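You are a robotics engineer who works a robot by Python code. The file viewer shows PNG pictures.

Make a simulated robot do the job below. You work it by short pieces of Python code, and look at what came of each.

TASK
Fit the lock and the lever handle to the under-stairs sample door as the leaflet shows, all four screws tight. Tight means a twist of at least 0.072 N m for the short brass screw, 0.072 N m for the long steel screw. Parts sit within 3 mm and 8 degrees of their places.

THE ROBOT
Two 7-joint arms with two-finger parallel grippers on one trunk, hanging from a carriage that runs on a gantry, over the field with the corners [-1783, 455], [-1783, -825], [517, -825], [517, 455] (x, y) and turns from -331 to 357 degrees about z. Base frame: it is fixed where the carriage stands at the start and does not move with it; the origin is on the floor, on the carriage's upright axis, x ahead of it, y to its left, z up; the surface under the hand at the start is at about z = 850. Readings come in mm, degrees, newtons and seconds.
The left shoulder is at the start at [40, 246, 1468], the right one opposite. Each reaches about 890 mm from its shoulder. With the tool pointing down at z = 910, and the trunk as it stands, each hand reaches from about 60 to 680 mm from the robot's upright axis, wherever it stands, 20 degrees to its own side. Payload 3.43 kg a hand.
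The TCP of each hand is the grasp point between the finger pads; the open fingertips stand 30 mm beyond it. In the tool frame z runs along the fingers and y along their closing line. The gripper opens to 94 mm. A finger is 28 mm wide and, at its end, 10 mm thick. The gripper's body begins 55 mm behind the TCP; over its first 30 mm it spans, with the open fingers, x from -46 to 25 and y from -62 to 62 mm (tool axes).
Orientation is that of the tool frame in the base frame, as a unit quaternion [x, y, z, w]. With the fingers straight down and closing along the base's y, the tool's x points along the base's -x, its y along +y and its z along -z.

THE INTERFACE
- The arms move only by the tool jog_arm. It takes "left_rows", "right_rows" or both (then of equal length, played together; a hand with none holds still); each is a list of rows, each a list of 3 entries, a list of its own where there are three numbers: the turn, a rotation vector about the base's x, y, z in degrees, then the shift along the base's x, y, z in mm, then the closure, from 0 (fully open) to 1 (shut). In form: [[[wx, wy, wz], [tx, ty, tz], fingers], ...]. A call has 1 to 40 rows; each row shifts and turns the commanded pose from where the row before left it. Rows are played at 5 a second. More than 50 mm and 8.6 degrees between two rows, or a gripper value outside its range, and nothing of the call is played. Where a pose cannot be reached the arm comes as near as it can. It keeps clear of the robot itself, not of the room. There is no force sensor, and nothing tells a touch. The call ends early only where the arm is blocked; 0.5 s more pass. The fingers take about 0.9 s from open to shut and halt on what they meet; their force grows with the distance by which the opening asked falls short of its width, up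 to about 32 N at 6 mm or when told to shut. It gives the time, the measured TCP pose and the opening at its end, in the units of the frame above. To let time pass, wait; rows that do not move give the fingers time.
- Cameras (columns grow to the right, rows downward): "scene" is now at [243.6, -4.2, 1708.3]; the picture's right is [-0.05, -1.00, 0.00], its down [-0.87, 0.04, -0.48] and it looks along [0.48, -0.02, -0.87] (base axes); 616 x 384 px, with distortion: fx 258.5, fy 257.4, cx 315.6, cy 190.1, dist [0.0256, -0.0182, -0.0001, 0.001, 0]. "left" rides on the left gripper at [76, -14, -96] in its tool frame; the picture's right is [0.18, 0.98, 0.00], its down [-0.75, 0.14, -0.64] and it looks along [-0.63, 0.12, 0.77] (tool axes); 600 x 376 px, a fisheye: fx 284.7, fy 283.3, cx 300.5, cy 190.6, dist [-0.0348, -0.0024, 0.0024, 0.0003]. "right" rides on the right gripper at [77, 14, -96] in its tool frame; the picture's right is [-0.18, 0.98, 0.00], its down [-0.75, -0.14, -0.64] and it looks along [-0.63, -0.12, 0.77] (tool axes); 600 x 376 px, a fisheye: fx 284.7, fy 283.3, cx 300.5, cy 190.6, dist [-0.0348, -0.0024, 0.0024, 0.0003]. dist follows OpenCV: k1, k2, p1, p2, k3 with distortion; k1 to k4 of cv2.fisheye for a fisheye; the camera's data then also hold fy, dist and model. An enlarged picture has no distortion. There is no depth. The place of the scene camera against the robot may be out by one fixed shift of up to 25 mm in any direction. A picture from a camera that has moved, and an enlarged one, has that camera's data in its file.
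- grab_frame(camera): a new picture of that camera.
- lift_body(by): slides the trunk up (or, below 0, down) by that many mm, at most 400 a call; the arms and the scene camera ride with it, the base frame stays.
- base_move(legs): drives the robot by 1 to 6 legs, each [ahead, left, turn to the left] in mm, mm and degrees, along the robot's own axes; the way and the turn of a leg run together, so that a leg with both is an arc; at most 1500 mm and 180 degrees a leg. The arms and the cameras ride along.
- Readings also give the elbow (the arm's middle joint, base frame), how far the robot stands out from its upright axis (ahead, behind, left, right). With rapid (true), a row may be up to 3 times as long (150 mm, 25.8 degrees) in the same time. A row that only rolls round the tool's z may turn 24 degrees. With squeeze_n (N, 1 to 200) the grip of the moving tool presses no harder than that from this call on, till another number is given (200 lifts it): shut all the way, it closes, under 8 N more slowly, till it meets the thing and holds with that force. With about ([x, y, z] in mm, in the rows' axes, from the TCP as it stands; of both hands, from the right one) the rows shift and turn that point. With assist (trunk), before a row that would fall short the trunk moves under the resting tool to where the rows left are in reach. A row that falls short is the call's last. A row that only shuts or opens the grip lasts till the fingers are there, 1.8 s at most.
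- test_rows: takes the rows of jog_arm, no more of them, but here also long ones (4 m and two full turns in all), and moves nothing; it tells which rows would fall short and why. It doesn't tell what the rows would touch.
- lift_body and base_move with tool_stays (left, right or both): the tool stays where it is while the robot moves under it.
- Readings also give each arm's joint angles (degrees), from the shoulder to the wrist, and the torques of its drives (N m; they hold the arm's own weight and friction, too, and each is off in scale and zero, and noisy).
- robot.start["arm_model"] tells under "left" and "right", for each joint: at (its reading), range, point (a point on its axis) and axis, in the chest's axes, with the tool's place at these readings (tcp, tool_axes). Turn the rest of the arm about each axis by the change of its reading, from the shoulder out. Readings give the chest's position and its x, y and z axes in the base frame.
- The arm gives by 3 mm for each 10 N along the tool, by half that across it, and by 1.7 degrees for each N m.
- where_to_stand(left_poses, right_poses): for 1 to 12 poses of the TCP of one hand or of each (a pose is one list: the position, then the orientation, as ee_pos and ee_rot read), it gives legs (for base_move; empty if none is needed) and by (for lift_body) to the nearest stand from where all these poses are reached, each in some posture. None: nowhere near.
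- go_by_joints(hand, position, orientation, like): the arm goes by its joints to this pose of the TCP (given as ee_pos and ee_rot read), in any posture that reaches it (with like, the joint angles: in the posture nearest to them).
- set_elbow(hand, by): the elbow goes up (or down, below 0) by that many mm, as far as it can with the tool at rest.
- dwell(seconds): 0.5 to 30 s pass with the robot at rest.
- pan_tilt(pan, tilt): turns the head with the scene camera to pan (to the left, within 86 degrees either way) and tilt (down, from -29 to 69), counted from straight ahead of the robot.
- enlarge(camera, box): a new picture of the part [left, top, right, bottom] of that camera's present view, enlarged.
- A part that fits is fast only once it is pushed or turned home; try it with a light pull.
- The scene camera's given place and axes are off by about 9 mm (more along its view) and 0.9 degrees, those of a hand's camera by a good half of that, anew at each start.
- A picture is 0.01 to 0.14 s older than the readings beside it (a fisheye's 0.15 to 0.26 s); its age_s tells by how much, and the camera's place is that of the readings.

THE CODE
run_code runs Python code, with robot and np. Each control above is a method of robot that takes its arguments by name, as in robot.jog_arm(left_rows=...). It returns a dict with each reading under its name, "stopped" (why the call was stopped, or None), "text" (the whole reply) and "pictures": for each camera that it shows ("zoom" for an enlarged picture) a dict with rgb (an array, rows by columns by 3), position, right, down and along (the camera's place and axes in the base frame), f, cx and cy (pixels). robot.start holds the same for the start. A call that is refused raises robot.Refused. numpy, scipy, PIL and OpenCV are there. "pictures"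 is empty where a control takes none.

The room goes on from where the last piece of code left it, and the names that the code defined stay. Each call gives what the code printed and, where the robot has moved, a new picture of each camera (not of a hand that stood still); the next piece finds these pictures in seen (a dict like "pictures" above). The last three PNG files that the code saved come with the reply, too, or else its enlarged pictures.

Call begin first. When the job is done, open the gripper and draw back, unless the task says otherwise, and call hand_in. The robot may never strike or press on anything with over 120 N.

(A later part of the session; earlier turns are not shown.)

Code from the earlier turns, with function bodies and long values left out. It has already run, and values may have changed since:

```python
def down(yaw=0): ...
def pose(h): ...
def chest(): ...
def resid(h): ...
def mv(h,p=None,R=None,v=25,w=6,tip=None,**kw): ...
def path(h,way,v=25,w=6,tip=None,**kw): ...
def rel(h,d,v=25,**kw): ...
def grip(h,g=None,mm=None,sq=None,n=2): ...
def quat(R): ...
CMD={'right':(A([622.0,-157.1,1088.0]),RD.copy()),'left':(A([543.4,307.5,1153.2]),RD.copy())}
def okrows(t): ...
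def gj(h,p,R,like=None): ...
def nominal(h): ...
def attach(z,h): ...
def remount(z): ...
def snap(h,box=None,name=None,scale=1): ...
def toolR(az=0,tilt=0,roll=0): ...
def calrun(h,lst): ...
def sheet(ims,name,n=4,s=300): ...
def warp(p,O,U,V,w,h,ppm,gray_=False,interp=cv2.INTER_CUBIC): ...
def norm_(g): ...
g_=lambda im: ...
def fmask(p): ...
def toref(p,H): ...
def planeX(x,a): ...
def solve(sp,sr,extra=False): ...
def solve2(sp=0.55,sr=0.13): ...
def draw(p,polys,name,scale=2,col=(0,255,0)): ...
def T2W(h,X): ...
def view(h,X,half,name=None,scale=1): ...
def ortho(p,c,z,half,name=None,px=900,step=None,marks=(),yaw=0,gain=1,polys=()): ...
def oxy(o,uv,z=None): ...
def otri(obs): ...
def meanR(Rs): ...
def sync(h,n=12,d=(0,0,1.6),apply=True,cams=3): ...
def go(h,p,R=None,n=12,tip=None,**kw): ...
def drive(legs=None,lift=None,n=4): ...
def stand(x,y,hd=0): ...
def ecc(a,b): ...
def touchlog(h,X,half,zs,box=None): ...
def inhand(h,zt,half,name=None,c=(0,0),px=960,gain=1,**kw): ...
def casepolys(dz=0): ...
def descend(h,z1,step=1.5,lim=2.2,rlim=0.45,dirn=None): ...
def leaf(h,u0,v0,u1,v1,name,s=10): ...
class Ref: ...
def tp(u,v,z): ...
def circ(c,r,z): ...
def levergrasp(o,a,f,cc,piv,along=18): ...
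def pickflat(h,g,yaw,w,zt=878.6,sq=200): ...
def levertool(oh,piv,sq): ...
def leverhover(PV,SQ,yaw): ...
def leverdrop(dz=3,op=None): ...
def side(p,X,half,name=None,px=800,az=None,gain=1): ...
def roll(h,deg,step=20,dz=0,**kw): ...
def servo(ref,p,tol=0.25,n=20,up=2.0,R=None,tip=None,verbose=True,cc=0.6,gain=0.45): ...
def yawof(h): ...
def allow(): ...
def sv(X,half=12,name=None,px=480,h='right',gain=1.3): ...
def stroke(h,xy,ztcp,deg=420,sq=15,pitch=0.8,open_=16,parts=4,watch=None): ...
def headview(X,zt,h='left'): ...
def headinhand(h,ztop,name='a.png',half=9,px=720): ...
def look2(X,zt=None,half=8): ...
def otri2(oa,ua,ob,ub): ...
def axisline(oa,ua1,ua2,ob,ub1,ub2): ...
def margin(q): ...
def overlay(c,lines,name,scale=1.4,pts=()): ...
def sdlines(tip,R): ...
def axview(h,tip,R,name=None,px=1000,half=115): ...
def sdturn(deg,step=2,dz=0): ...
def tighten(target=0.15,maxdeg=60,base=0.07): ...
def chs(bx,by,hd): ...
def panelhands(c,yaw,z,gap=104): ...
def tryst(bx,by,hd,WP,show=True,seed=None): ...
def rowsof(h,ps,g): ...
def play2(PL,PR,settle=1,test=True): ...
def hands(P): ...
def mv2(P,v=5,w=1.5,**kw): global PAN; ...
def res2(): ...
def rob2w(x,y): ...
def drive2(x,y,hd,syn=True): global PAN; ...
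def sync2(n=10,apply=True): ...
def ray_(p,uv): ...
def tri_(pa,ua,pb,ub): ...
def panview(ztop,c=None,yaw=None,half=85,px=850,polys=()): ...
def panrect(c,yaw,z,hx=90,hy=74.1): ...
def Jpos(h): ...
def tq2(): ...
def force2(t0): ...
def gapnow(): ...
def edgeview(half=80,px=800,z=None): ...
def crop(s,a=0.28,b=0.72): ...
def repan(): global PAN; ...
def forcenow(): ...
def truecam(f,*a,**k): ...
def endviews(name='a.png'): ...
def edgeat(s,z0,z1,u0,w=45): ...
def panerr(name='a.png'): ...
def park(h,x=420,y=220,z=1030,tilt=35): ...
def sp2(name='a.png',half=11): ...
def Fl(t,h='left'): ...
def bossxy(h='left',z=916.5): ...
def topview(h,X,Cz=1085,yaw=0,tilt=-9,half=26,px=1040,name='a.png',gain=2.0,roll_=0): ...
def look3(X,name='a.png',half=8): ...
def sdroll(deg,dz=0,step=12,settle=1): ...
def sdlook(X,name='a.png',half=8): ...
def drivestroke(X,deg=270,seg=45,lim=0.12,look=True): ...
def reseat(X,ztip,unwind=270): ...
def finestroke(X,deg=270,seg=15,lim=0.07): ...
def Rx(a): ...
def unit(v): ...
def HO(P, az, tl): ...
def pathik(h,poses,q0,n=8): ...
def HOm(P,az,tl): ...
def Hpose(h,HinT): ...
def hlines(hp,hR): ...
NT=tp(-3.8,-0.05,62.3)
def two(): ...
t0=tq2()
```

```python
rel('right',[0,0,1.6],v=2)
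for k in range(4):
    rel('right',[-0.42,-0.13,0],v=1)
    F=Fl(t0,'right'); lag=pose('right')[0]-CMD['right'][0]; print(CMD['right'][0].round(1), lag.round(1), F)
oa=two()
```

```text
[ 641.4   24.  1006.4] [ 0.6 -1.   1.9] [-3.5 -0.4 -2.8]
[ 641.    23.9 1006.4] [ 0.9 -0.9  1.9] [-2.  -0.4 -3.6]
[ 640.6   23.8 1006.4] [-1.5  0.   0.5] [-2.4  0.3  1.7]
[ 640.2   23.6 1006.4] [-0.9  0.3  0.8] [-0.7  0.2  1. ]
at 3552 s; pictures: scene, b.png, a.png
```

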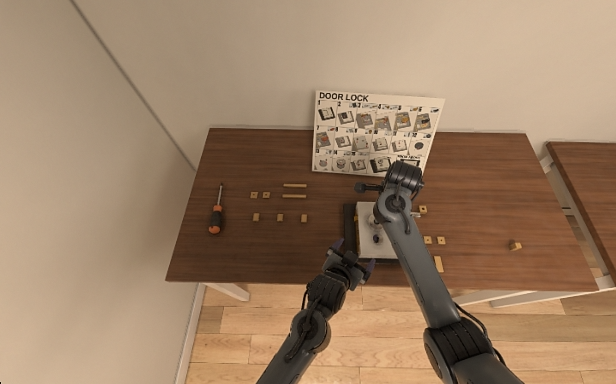

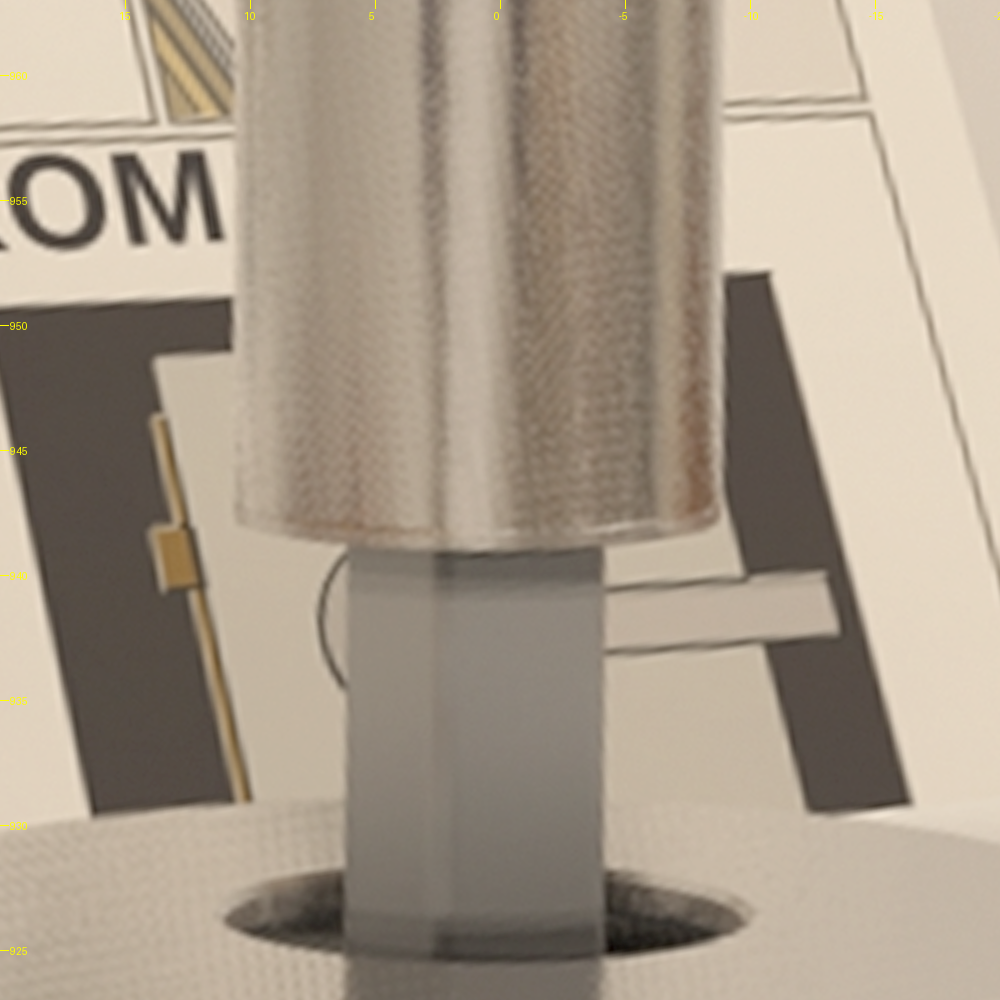

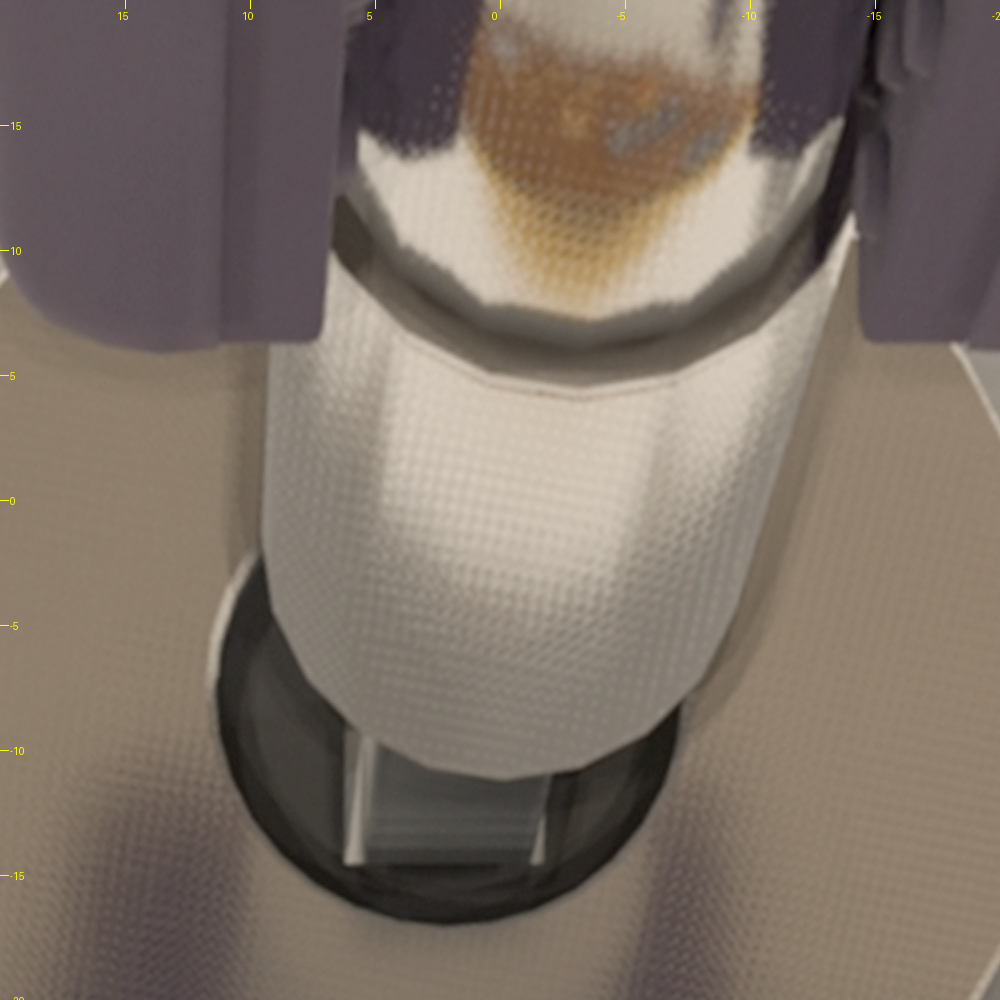

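```python
rel('right',[0.5,0,-1.0],v=2)
for k in range(9):
    rel('right',[0,0,-1.5],v=2)
    F=Fl(t0,'right'); lag=pose('right')[0]-CMD['right'][0]; print(CMD['right'][0].round(1), lag.round(1), F)
    if lag[2]>2.6: break
sv([640.4,26.6,935],half=20,name='b.png',px=1000,h='left',gain=1.4)
c=view('right',[640.4,26.6,930],30); oa=ortho(c,[640.4,26.6],927,20,'a.png',px=1000,gain=1.4,yaw=-90)
```

```text
[ 640.7   23.6 1003.9] [ 0.1 -0.5 -0.6] [-2.3  0.1  1.2]
[ 640.7   23.6 1002.4] [ 0.2 -0.1  1.1] [-2.5  0.4  1.4]
[ 640.7   23.6 1000.9] [-1.3  0.3  0.5] [-2.  -0.4  1.5]
[640.7  23.6 999.4] [-1.8 -0.7  1. ] [-2.5  0.   1.4]
[640.7  23.6 997.9] [-1.3 -1.3  2. ] [-2.4  0.4  1.1]
[640.7  23.6 996.4] [ 0.1 -1.7 -0.2] [-3.3 -0.   2.2]
[640.7  23.6 994.9] [ 0.  -1.6  0.8] [-1.8  0.5  0.3]
[640.7  23.6 993.4] [-0.5 -1.4  0.5] [-1.8  0.6  0.5]
[640.7  23.6 991.9] [-1.1 -0.2  0.5] [-2.3  0.3  0.8]
at 3557 s; pictures: scene, right, b.png, a.png
```

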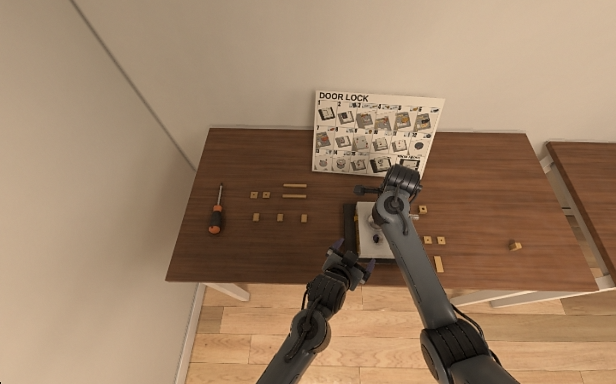

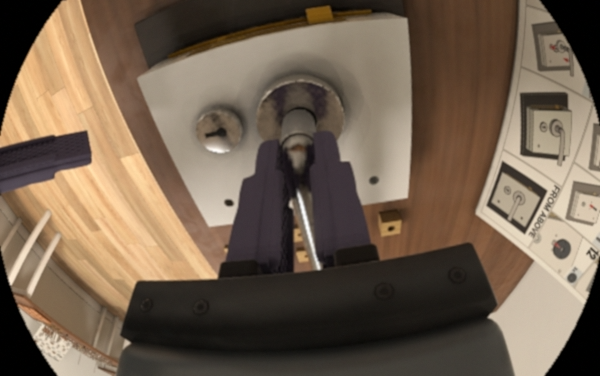

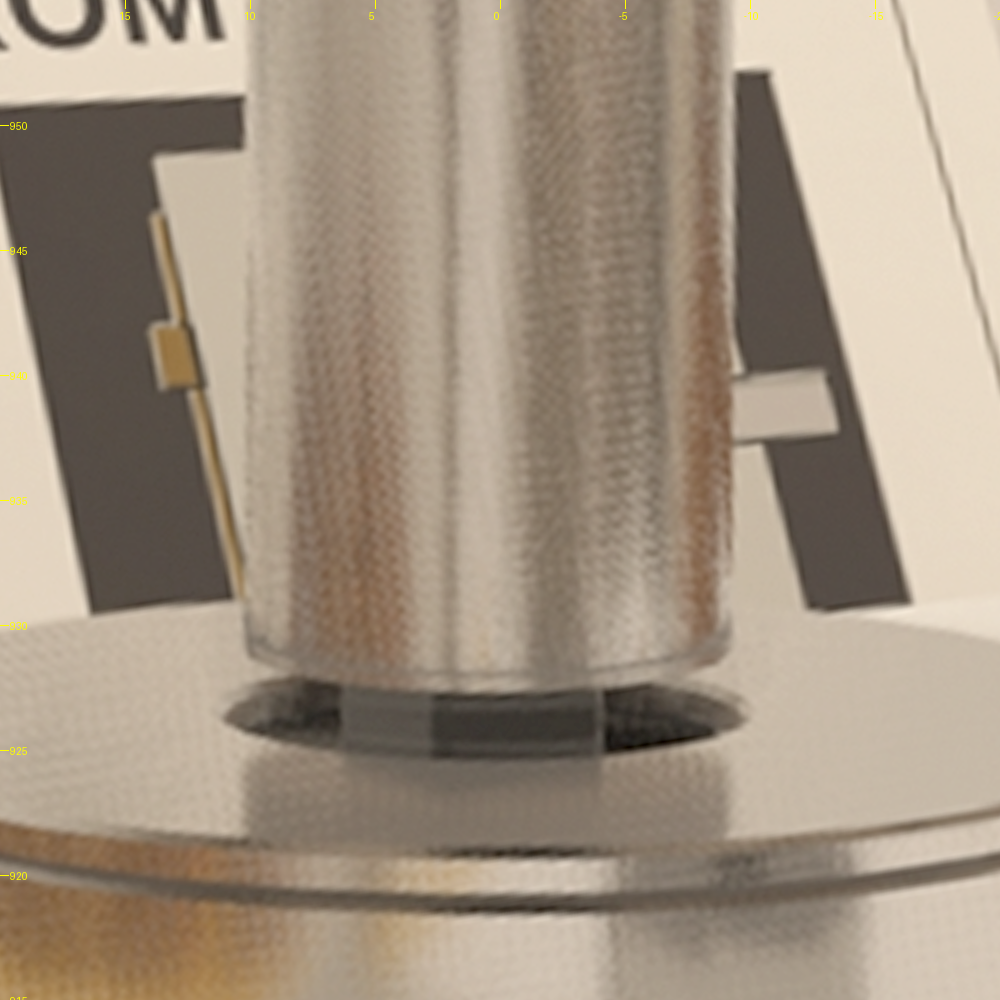

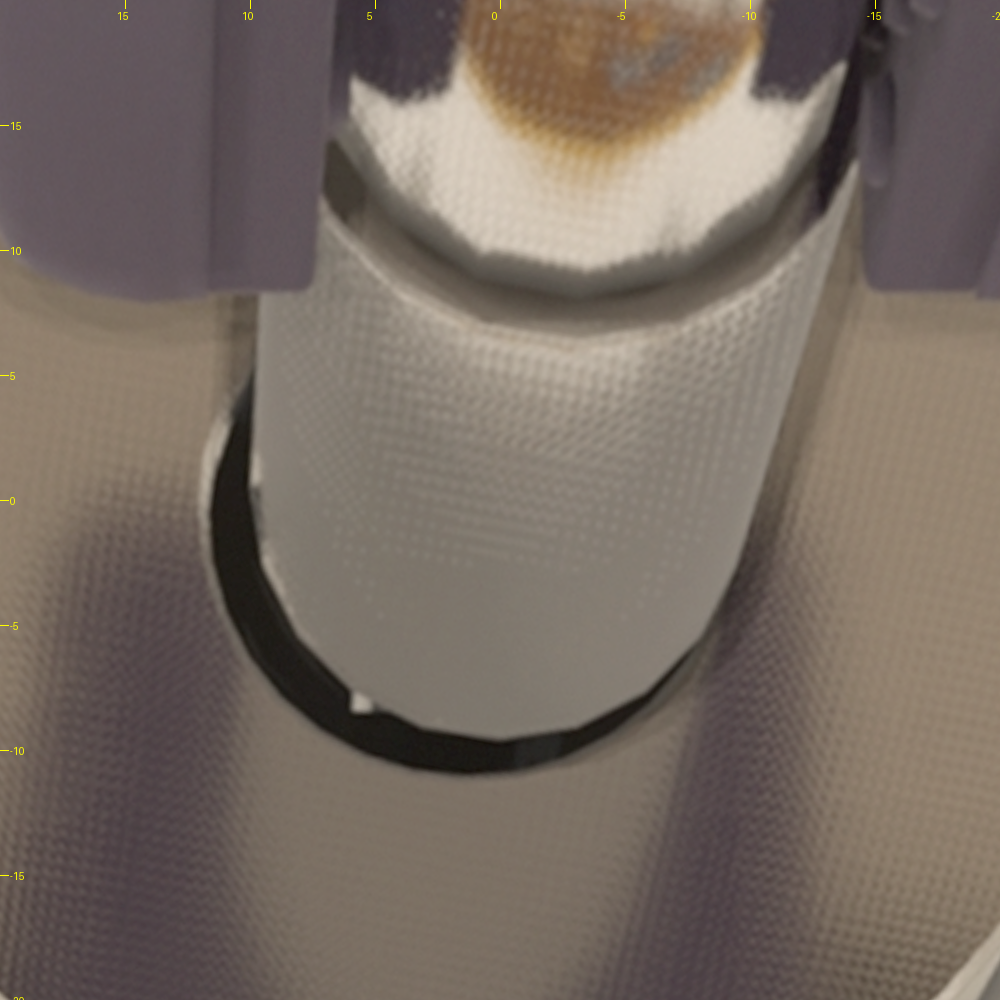

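```python
rel('right',[0.6,0,-0.5],v=2)
for k in range(12):
    rel('right',[0,0,-1.2],v=2)
    F=Fl(t0,'right'); lag=pose('right')[0]-CMD['right'][0]; print(CMD['right'][0].round(1), lag.round(1), F)
    if lag[2]>2.8: break
sv([640.4,26.6,935],half=20,name='b.png',px=1000,h='left',gain=1.4)
c=view('right',[640.4,26.6,930],30); oa=ortho(c,[640.4,26.6],927,20,'a.png',px=1000,gain=1.4,yaw=-90)
```

```text
[641.3  23.6 990.2] [ 0.  -1.3  0. ] [-1.8  0.7  0.6]
[641.3  23.6 989. ] [-1.2 -0.6  0.9] [-0.4  0.7 -2. ]
[641.3  23.6 987.8] [-1.  -0.6  2. ] [ 1.7  0.4 -6.5]
[641.3  23.6 986.6] [-0.8 -0.7  3.2] [  3.9   1.1 -10. ]
at 3560 s; pictures: scene, b.png, a.png
```

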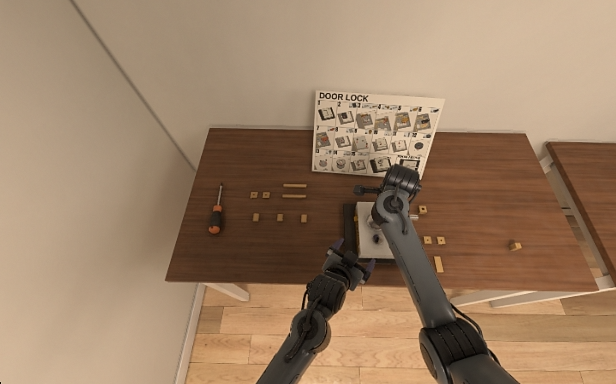

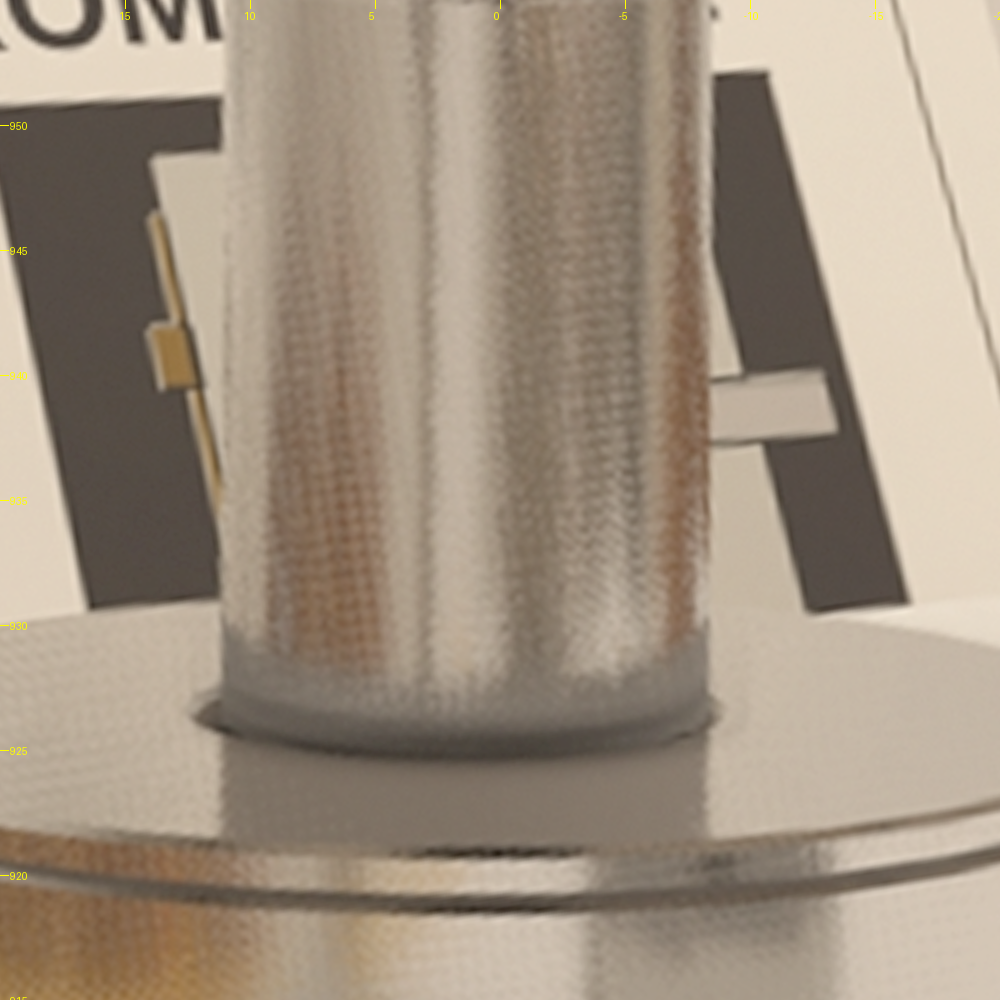

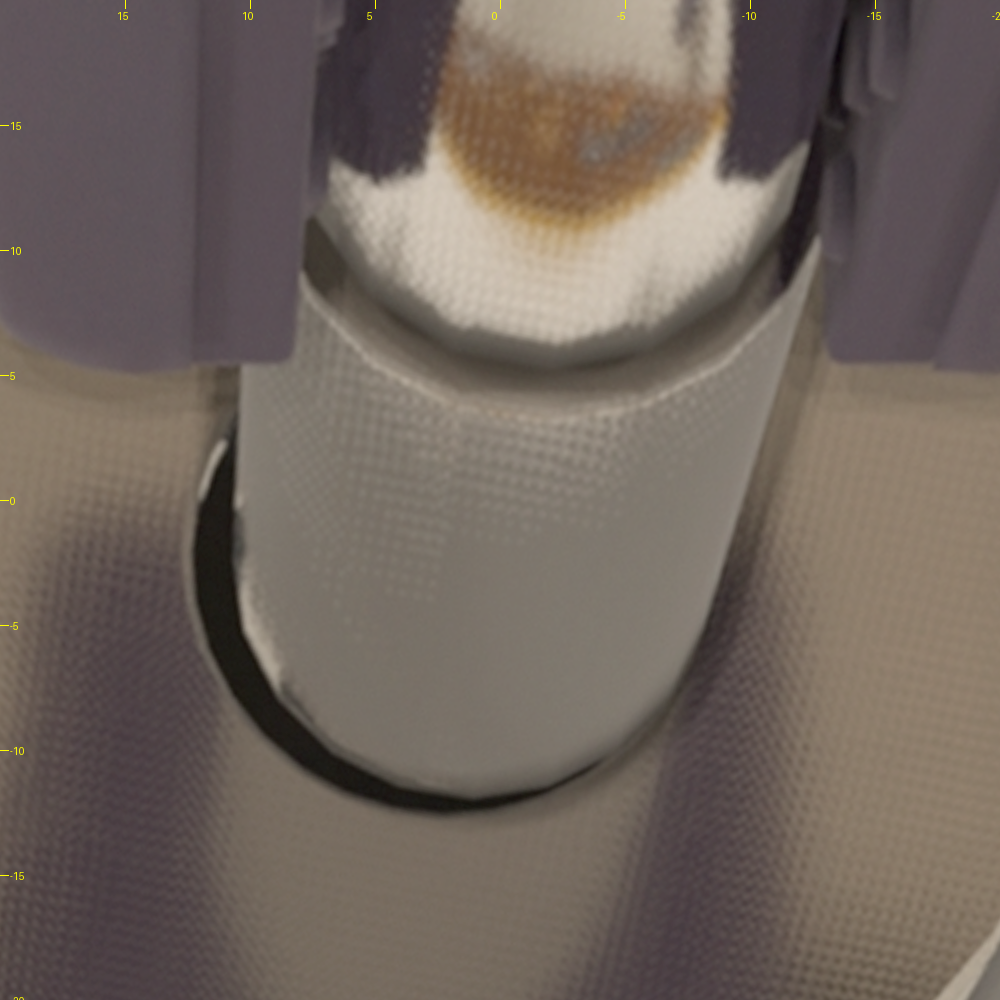

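```python
def two2():
    sv([640.4,26.6,935],half=20,name='b.png',px=1000,h='left',gain=1.4)
    c=view('right',[640.4,26.6,930],30); return ortho(c,[640.4,26.6],927,20,'a.png',px=1000,gain=1.4,yaw=-90)
rel('right',[0,0,4.6],v=2)
rel('right',[1.2,0.3,0],v=1)
F=Fl(t0,'right'); lag=pose('right')[0]-CMD['right'][0]; print(CMD['right'][0].round(1), lag.round(1), F)
oa=two2()
```

```text
[642.5  23.9 991.2] [-1.6 -0.6  1.1] [-1.6  0.4  1.7]
at 3562 s; pictures: scene, b.png, a.png
```

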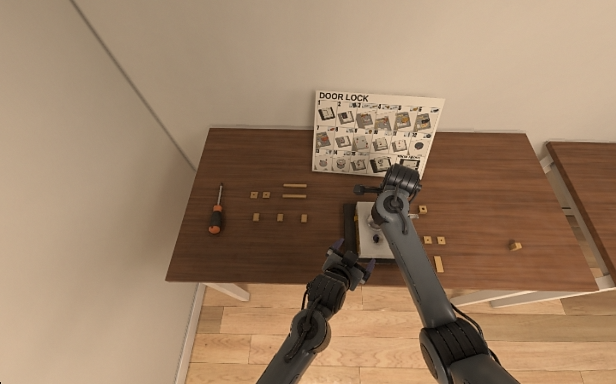

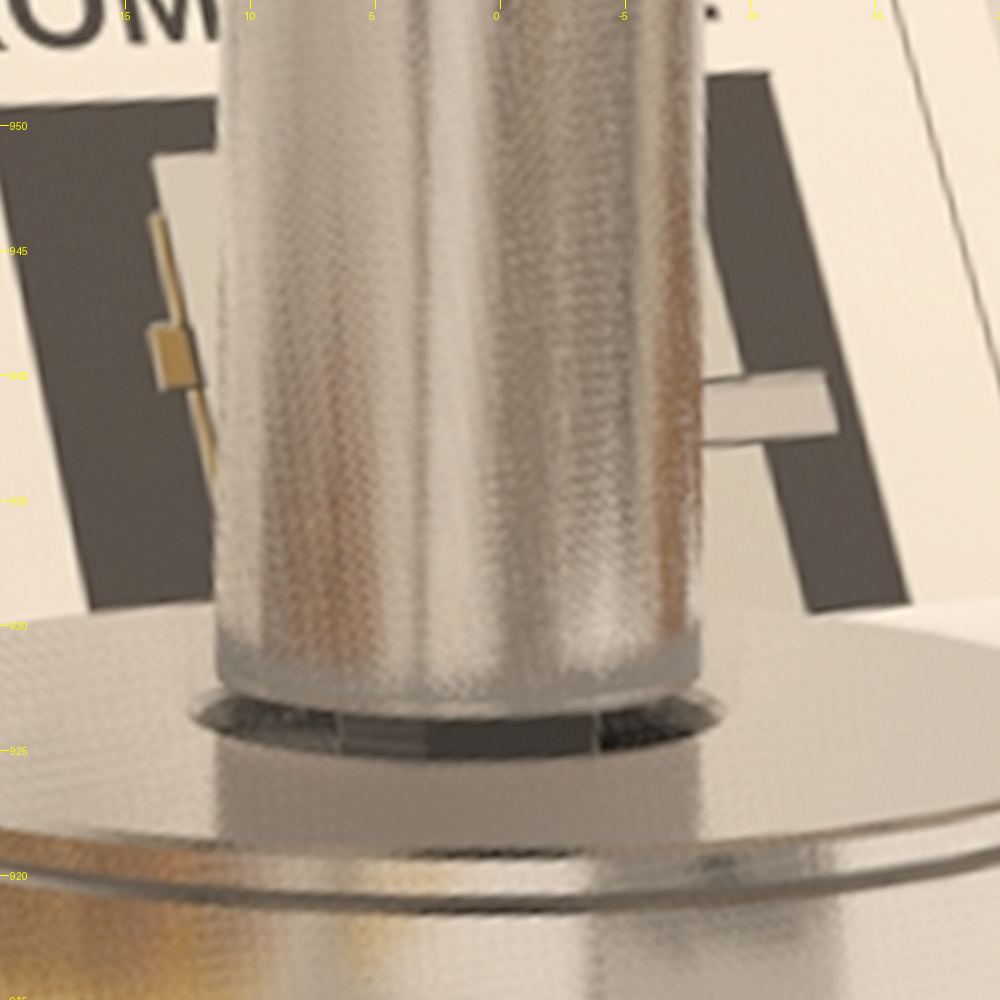

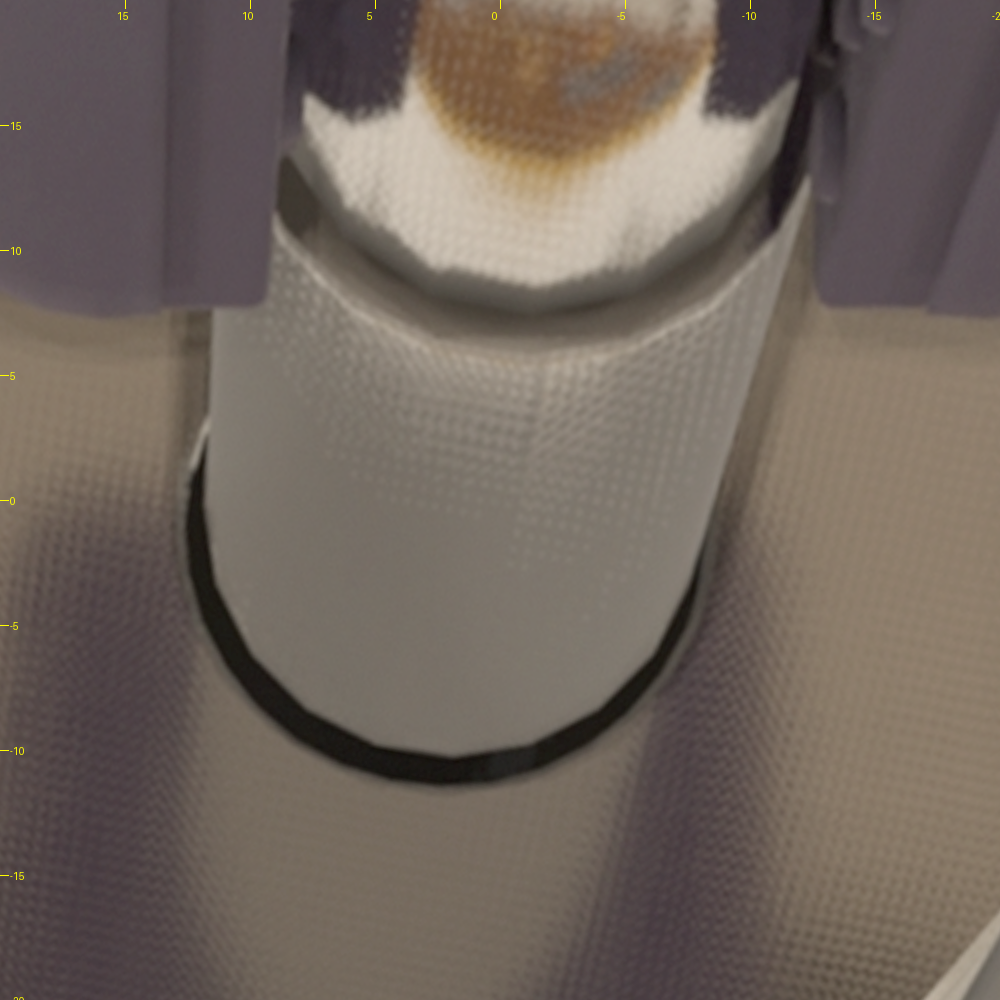

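```python
for k in range(11):
    rel('right',[0,0,-1.2],v=2)
    F=Fl(t0,'right'); lag=pose('right')[0]-CMD['right'][0]; print(CMD['right'][0].round(1), lag.round(1), F)
    if lag[2]>2.8: break
oa=two2()
```

```text
[642.5  23.9 990. ] [-0.2 -0.3 -0.2] [-3.   0.5  1.8]
[642.5  23.9 988.8] [-0.3 -0.2  1. ] [-2.4  0.3 -3.3]
[642.5  23.9 987.6] [-0.3 -0.4  2.1] [ 0.7 -0.4 -6.2]
[642.5  23.9 986.4] [-0.1 -0.3  3.3] [ 2.   0.5 -8.7]
at 3564 s; pictures: scene, b.png, a.png
```

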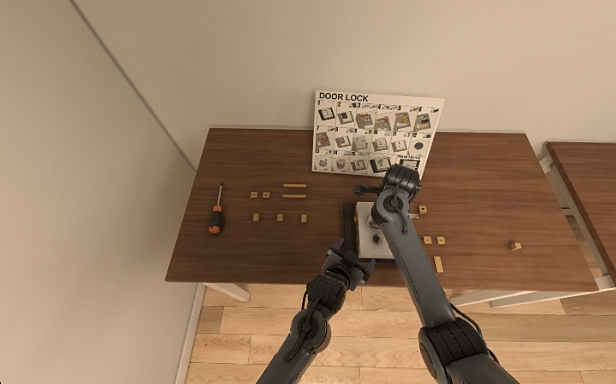

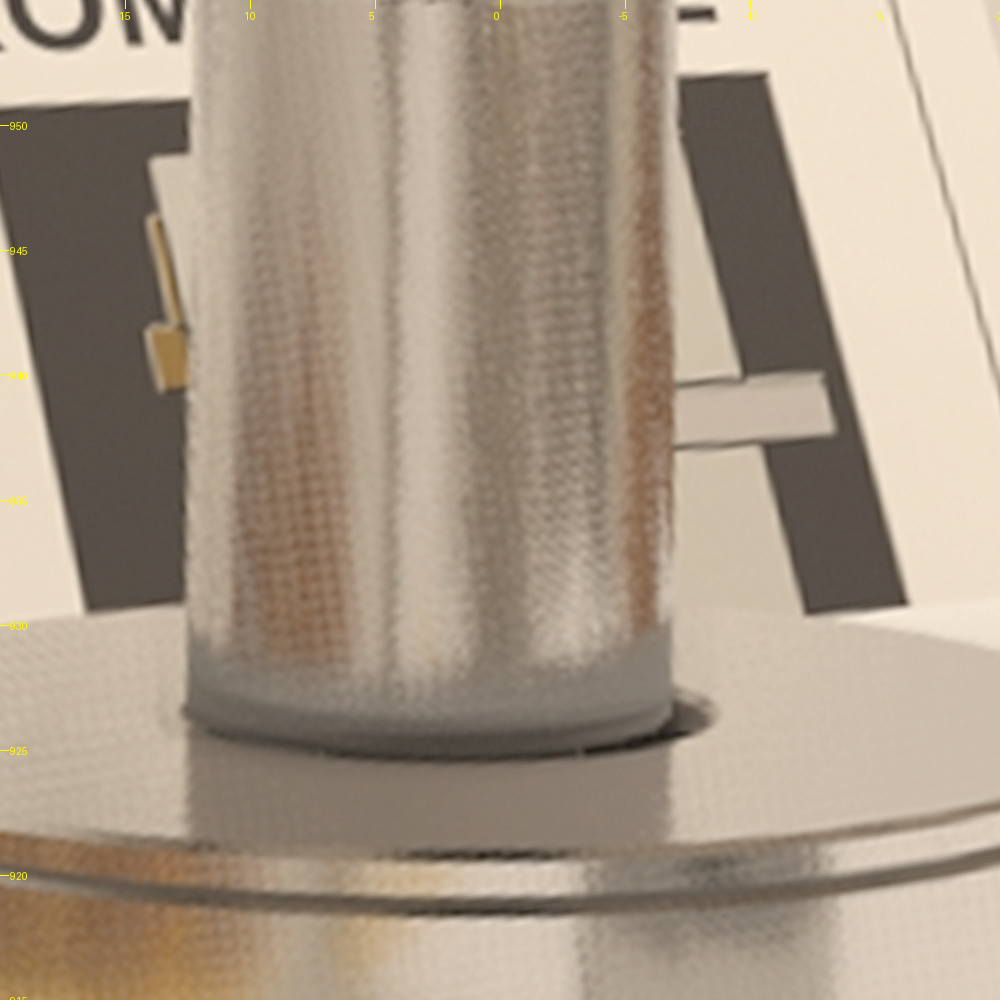

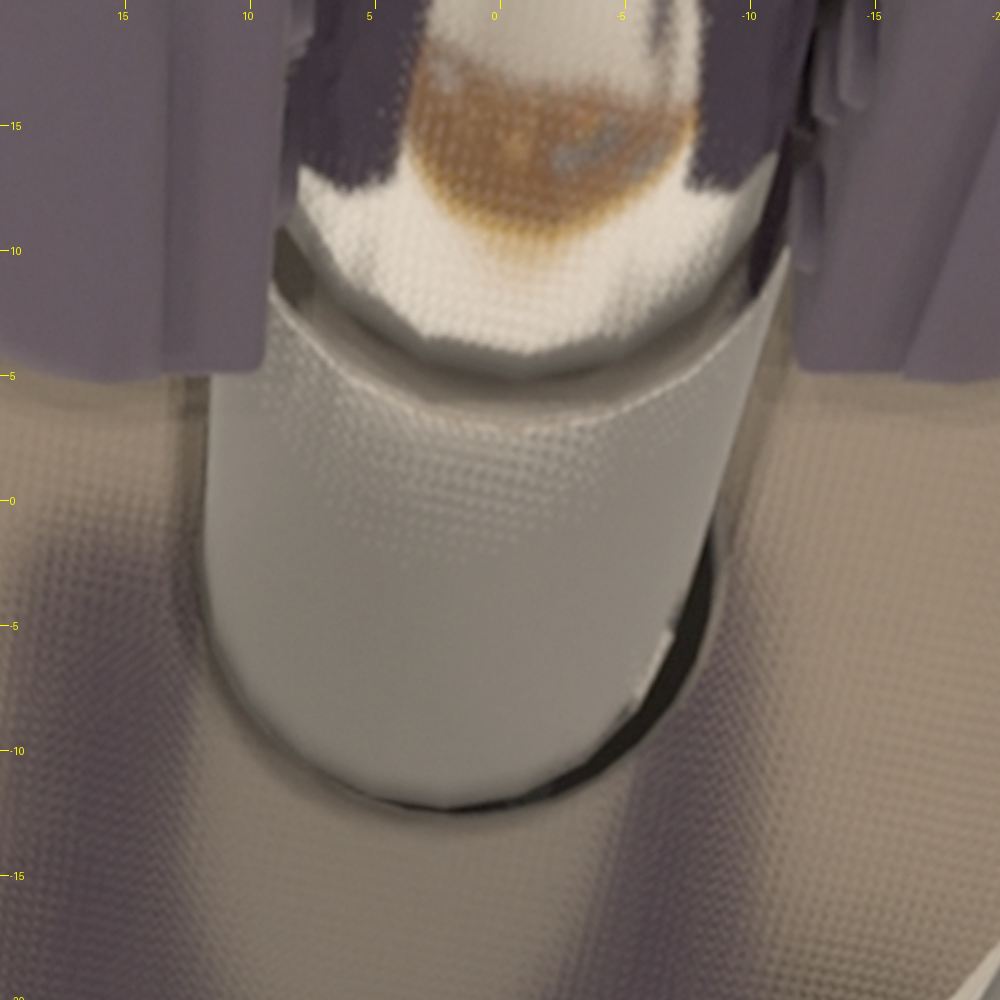

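```python
from PIL import Image
rel('right',[0,0,1.6],v=2)
ims=[]
for k in range(4):
    rel('right',[-0.3,-0.08,0],v=1)
    F=Fl(t0,'right'); lag=pose('right')[0]-CMD['right'][0]; print(CMD['right'][0].round(1), lag.round(1), F)
    sv([640.4,26.6,930],half=15,name='t.png',px=450,h='left',gain=1.4); ims.append(Image.open('t.png').copy())
    c=view('right',[640.4,26.6,930],30); ortho(c,[640.9,27.6],927,15,'t.png',px=450,gain=1.4,yaw=-90); ims.append(Image.open('t.png').copy())
W=Image.new('RGB',(1800,900))
for i,im in enumerate(ims): W.paste(im,((i//2)*450,(i%2)*450))
W.save('a.png')
view('left',[905,-15,905],45,'b.png',scale=1.6)
```

```text
[642.2  23.9 988. ] [ 0.2 -0.2  1.7] [ 1.4  1.1 -6.8]
[641.9  23.8 988. ] [ 0.2 -0.3  1.7] [-0.7 -0.  -6. ]
[641.6  23.7 988. ] [ 0.5 -0.2  1.7] [-1.1 -0.2 -5.5]
[641.3  23.6 988. ] [-1.4 -0.  -0.9] [-2.7  0.2  1. ]
at 3566 s; pictures: scene, t.png, a.png, b.png
```

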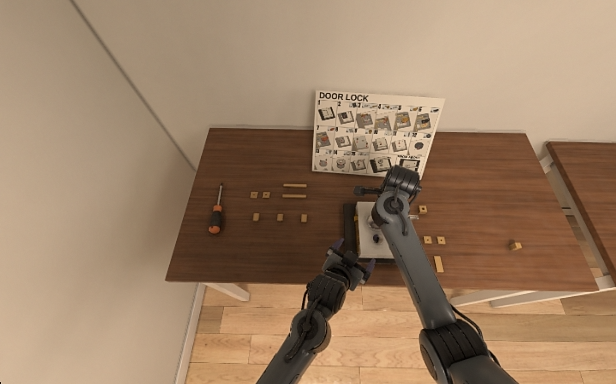

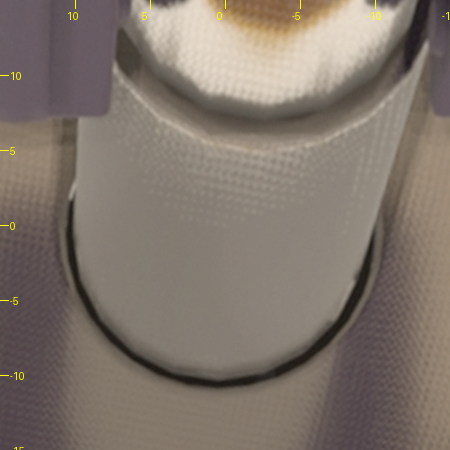

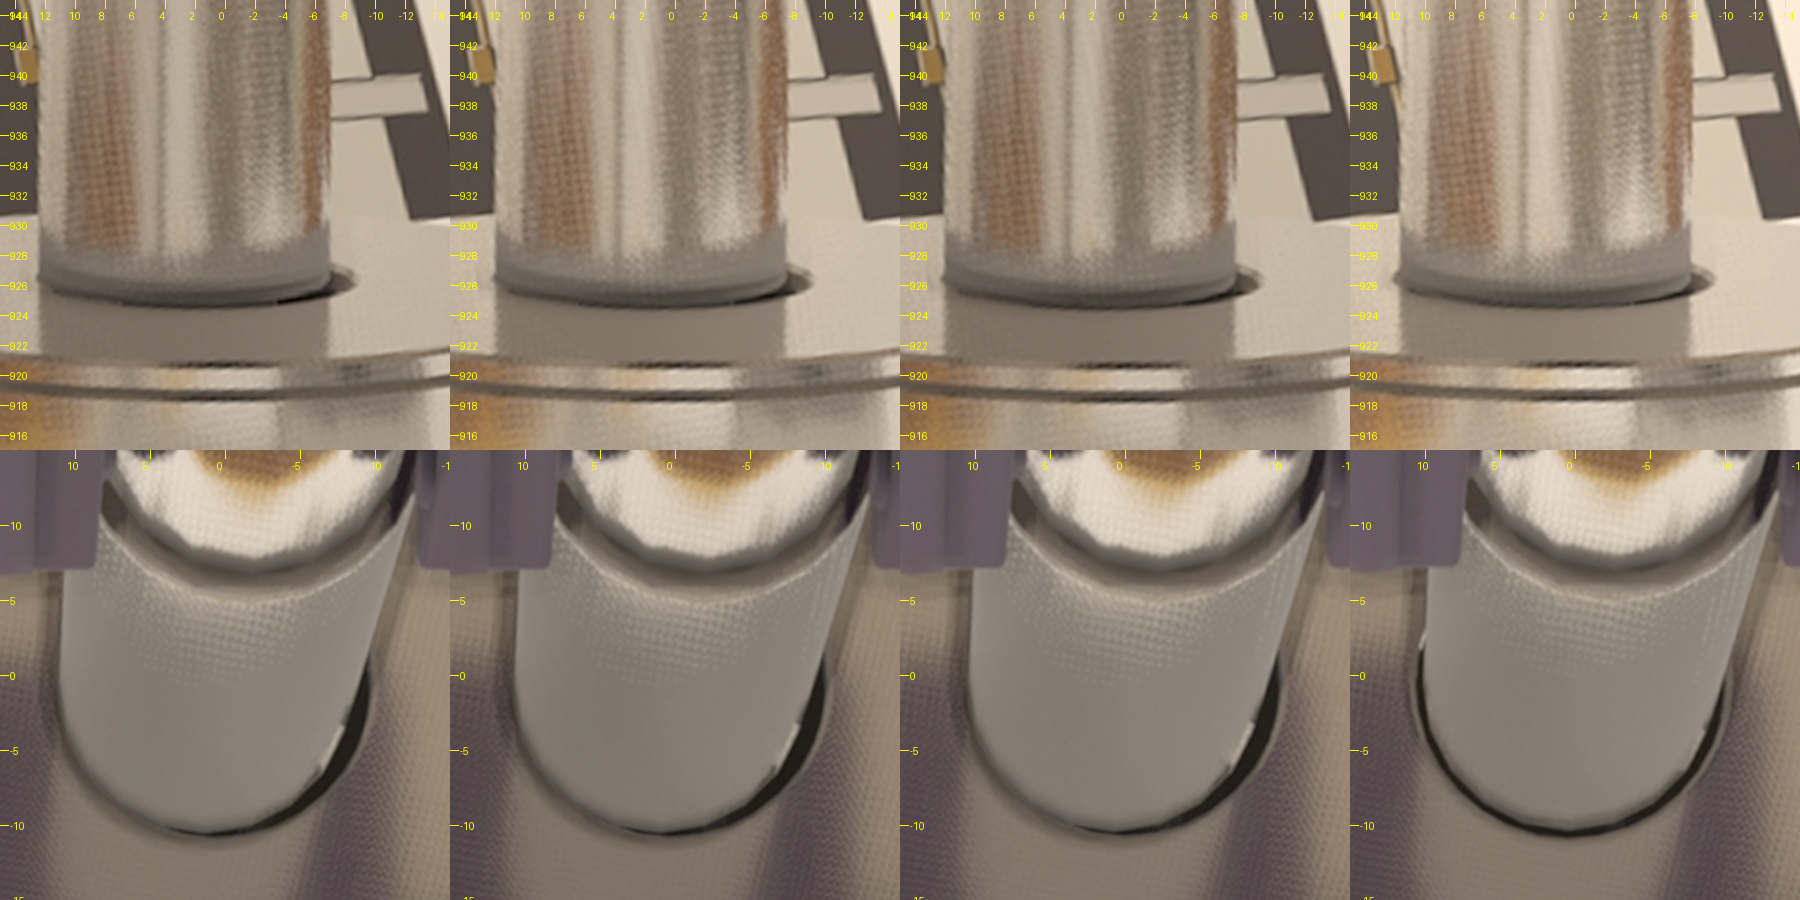

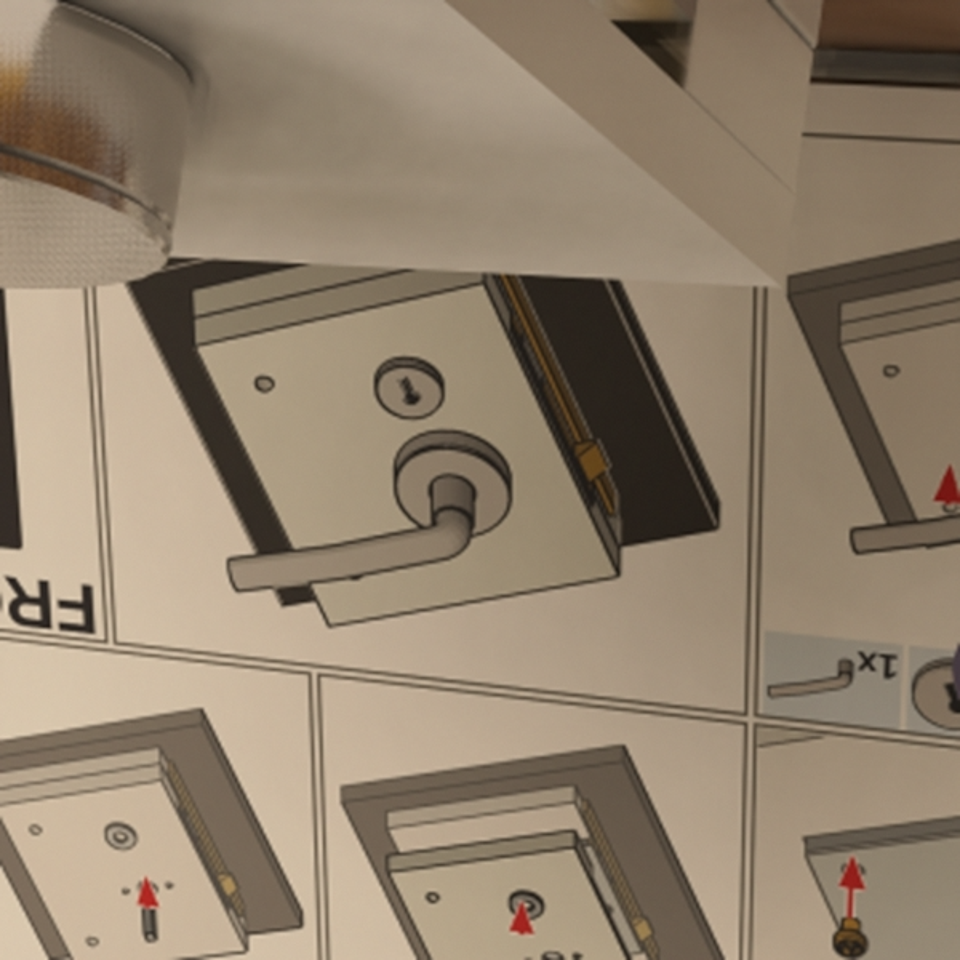

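```python
sv([640.4,26.6,945],half=25,name='c.png',px=750,h='left',gain=1.4)
for k in range(10):
    rel('right',[0,0,-1.2],v=2)
    F=Fl(t0,'right'); lag=pose('right')[0]-CMD['right'][0]; print(CMD['right'][0].round(1), lag.round(1), F)
    if lag[2]>2.8: break
sv([640.4,26.6,945],half=25,name='b.png',px=750,h='left',gain=1.4)
c=view('right',[640.4,26.6,930],30); oa=ortho(c,[640.4,26.6],927,20,'a.png',px=800,gain=1.4,yaw=-90)
```

```text
[641.3  23.6 986.8] [-0.6 -1.6  0.8] [-3.8 -0.5  2.9]
[641.3  23.6 985.6] [-1.3 -0.1 -0.4] [-2.6  0.7  1.2]
[641.3  23.6 984.4] [-0.5 -0.2  0.6] [-2.   0.2  1.8]
[641.3  23.6 983.2] [-0.7 -0.1  0.1] [-2.6  0.6  1.2]
[641.3  23.6 982. ] [-0.8 -0.5  0.9] [-2.9 -0.1  0.9]
[641.3  23.6 980.8] [ 0.6 -1.5  2.1] [-1.4 -0.1 -5.6]
[641.3  23.6 979.6] [ 0.6 -1.6  3.2] [-0.4 -0.5 -8.2]
at 3570 s; pictures: scene, right, c.png, b.png, a.png
```

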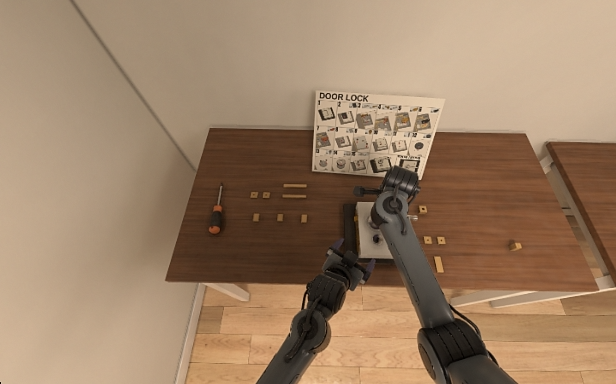

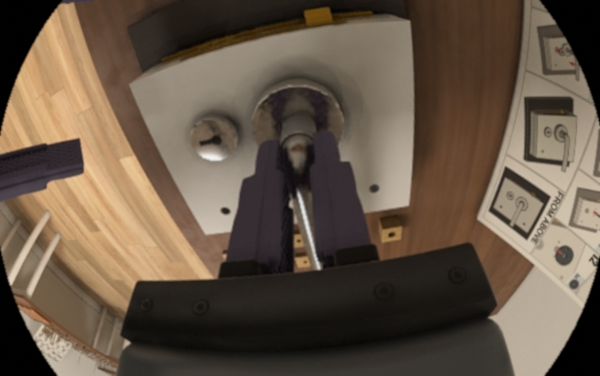

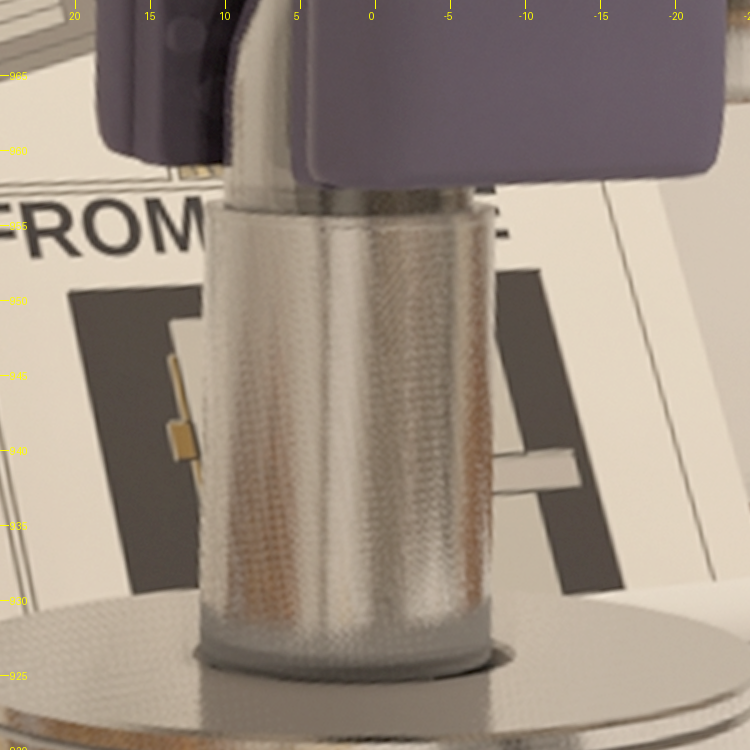

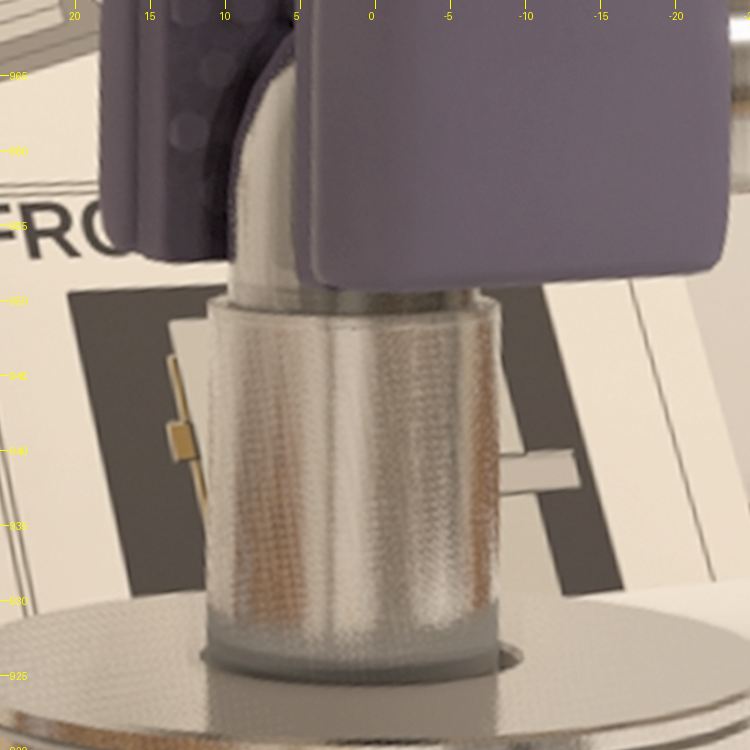

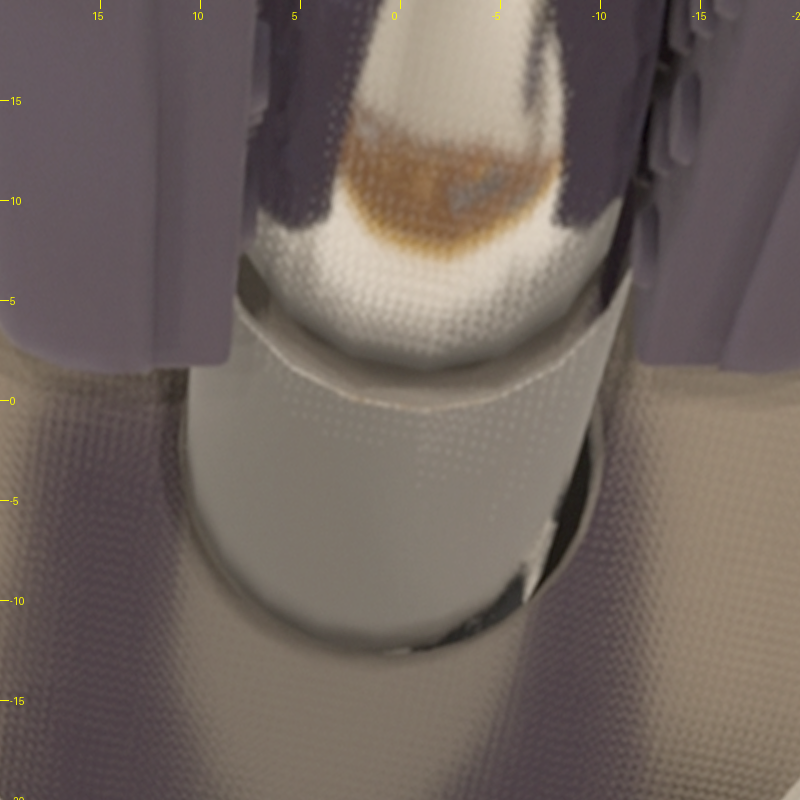

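```python
xy=CMD['right'][0][:2].copy()
for z in [978,976.3,974.6,973,979,982.8,984,985.2]:
    mv('right',[xy[0],xy[1],z],v=2)
    F=Fl(t0,'right'); print(round(CMD['right'][0][2],1), pose('right')[0], F)
    if z==973: sv([640.4,26.6,945],half=25,name='c.png',px=750,h='left',gain=1.4)
sv([640.4,26.6,945],half=25,name='b.png',px=750,h='left',gain=1.4)
```

```text
OFF right (array([ 0.63, -1.51,  4.8 ]), array([ 0.08,  0.08, -0.  ]))
978.0 [641.9  22.1 982.8] [  2.4   1.2 -13.5]
OFF right (array([ 0.63, -1.51,  6.5 ]), array([ 0.08,  0.08, -0.  ]))
976.3 [641.9  22.1 982.8] [  7.4   2.  -21.6]
OFF right (array([ 0.63, -1.51,  8.2 ]), array([ 0.08,  0.08, -0.  ]))
974.6 [641.9  22.1 982.8] [  8.3   2.  -23.1]
OFF right (array([ 0.73, -1.51,  9.8 ]), array([-0.08,  0.08, -0.  ]))
973.0 [642.   22.1 982.8] [ 12.5   2.4 -30.5]
979.0 [641.9  22.1 982.8] [  2.8  -0.3 -11.7]
982.8 [641.5  22.  982.8] [-2.4 -1.  -0.7]
984.0 [640.4  23.4 983.5] [-6.6 -0.6  4.1]
985.2 [640.4  23.4 983.6] [-3.9  0.3  4.3]
at 3575 s; pictures: scene, c.png, b.png
```

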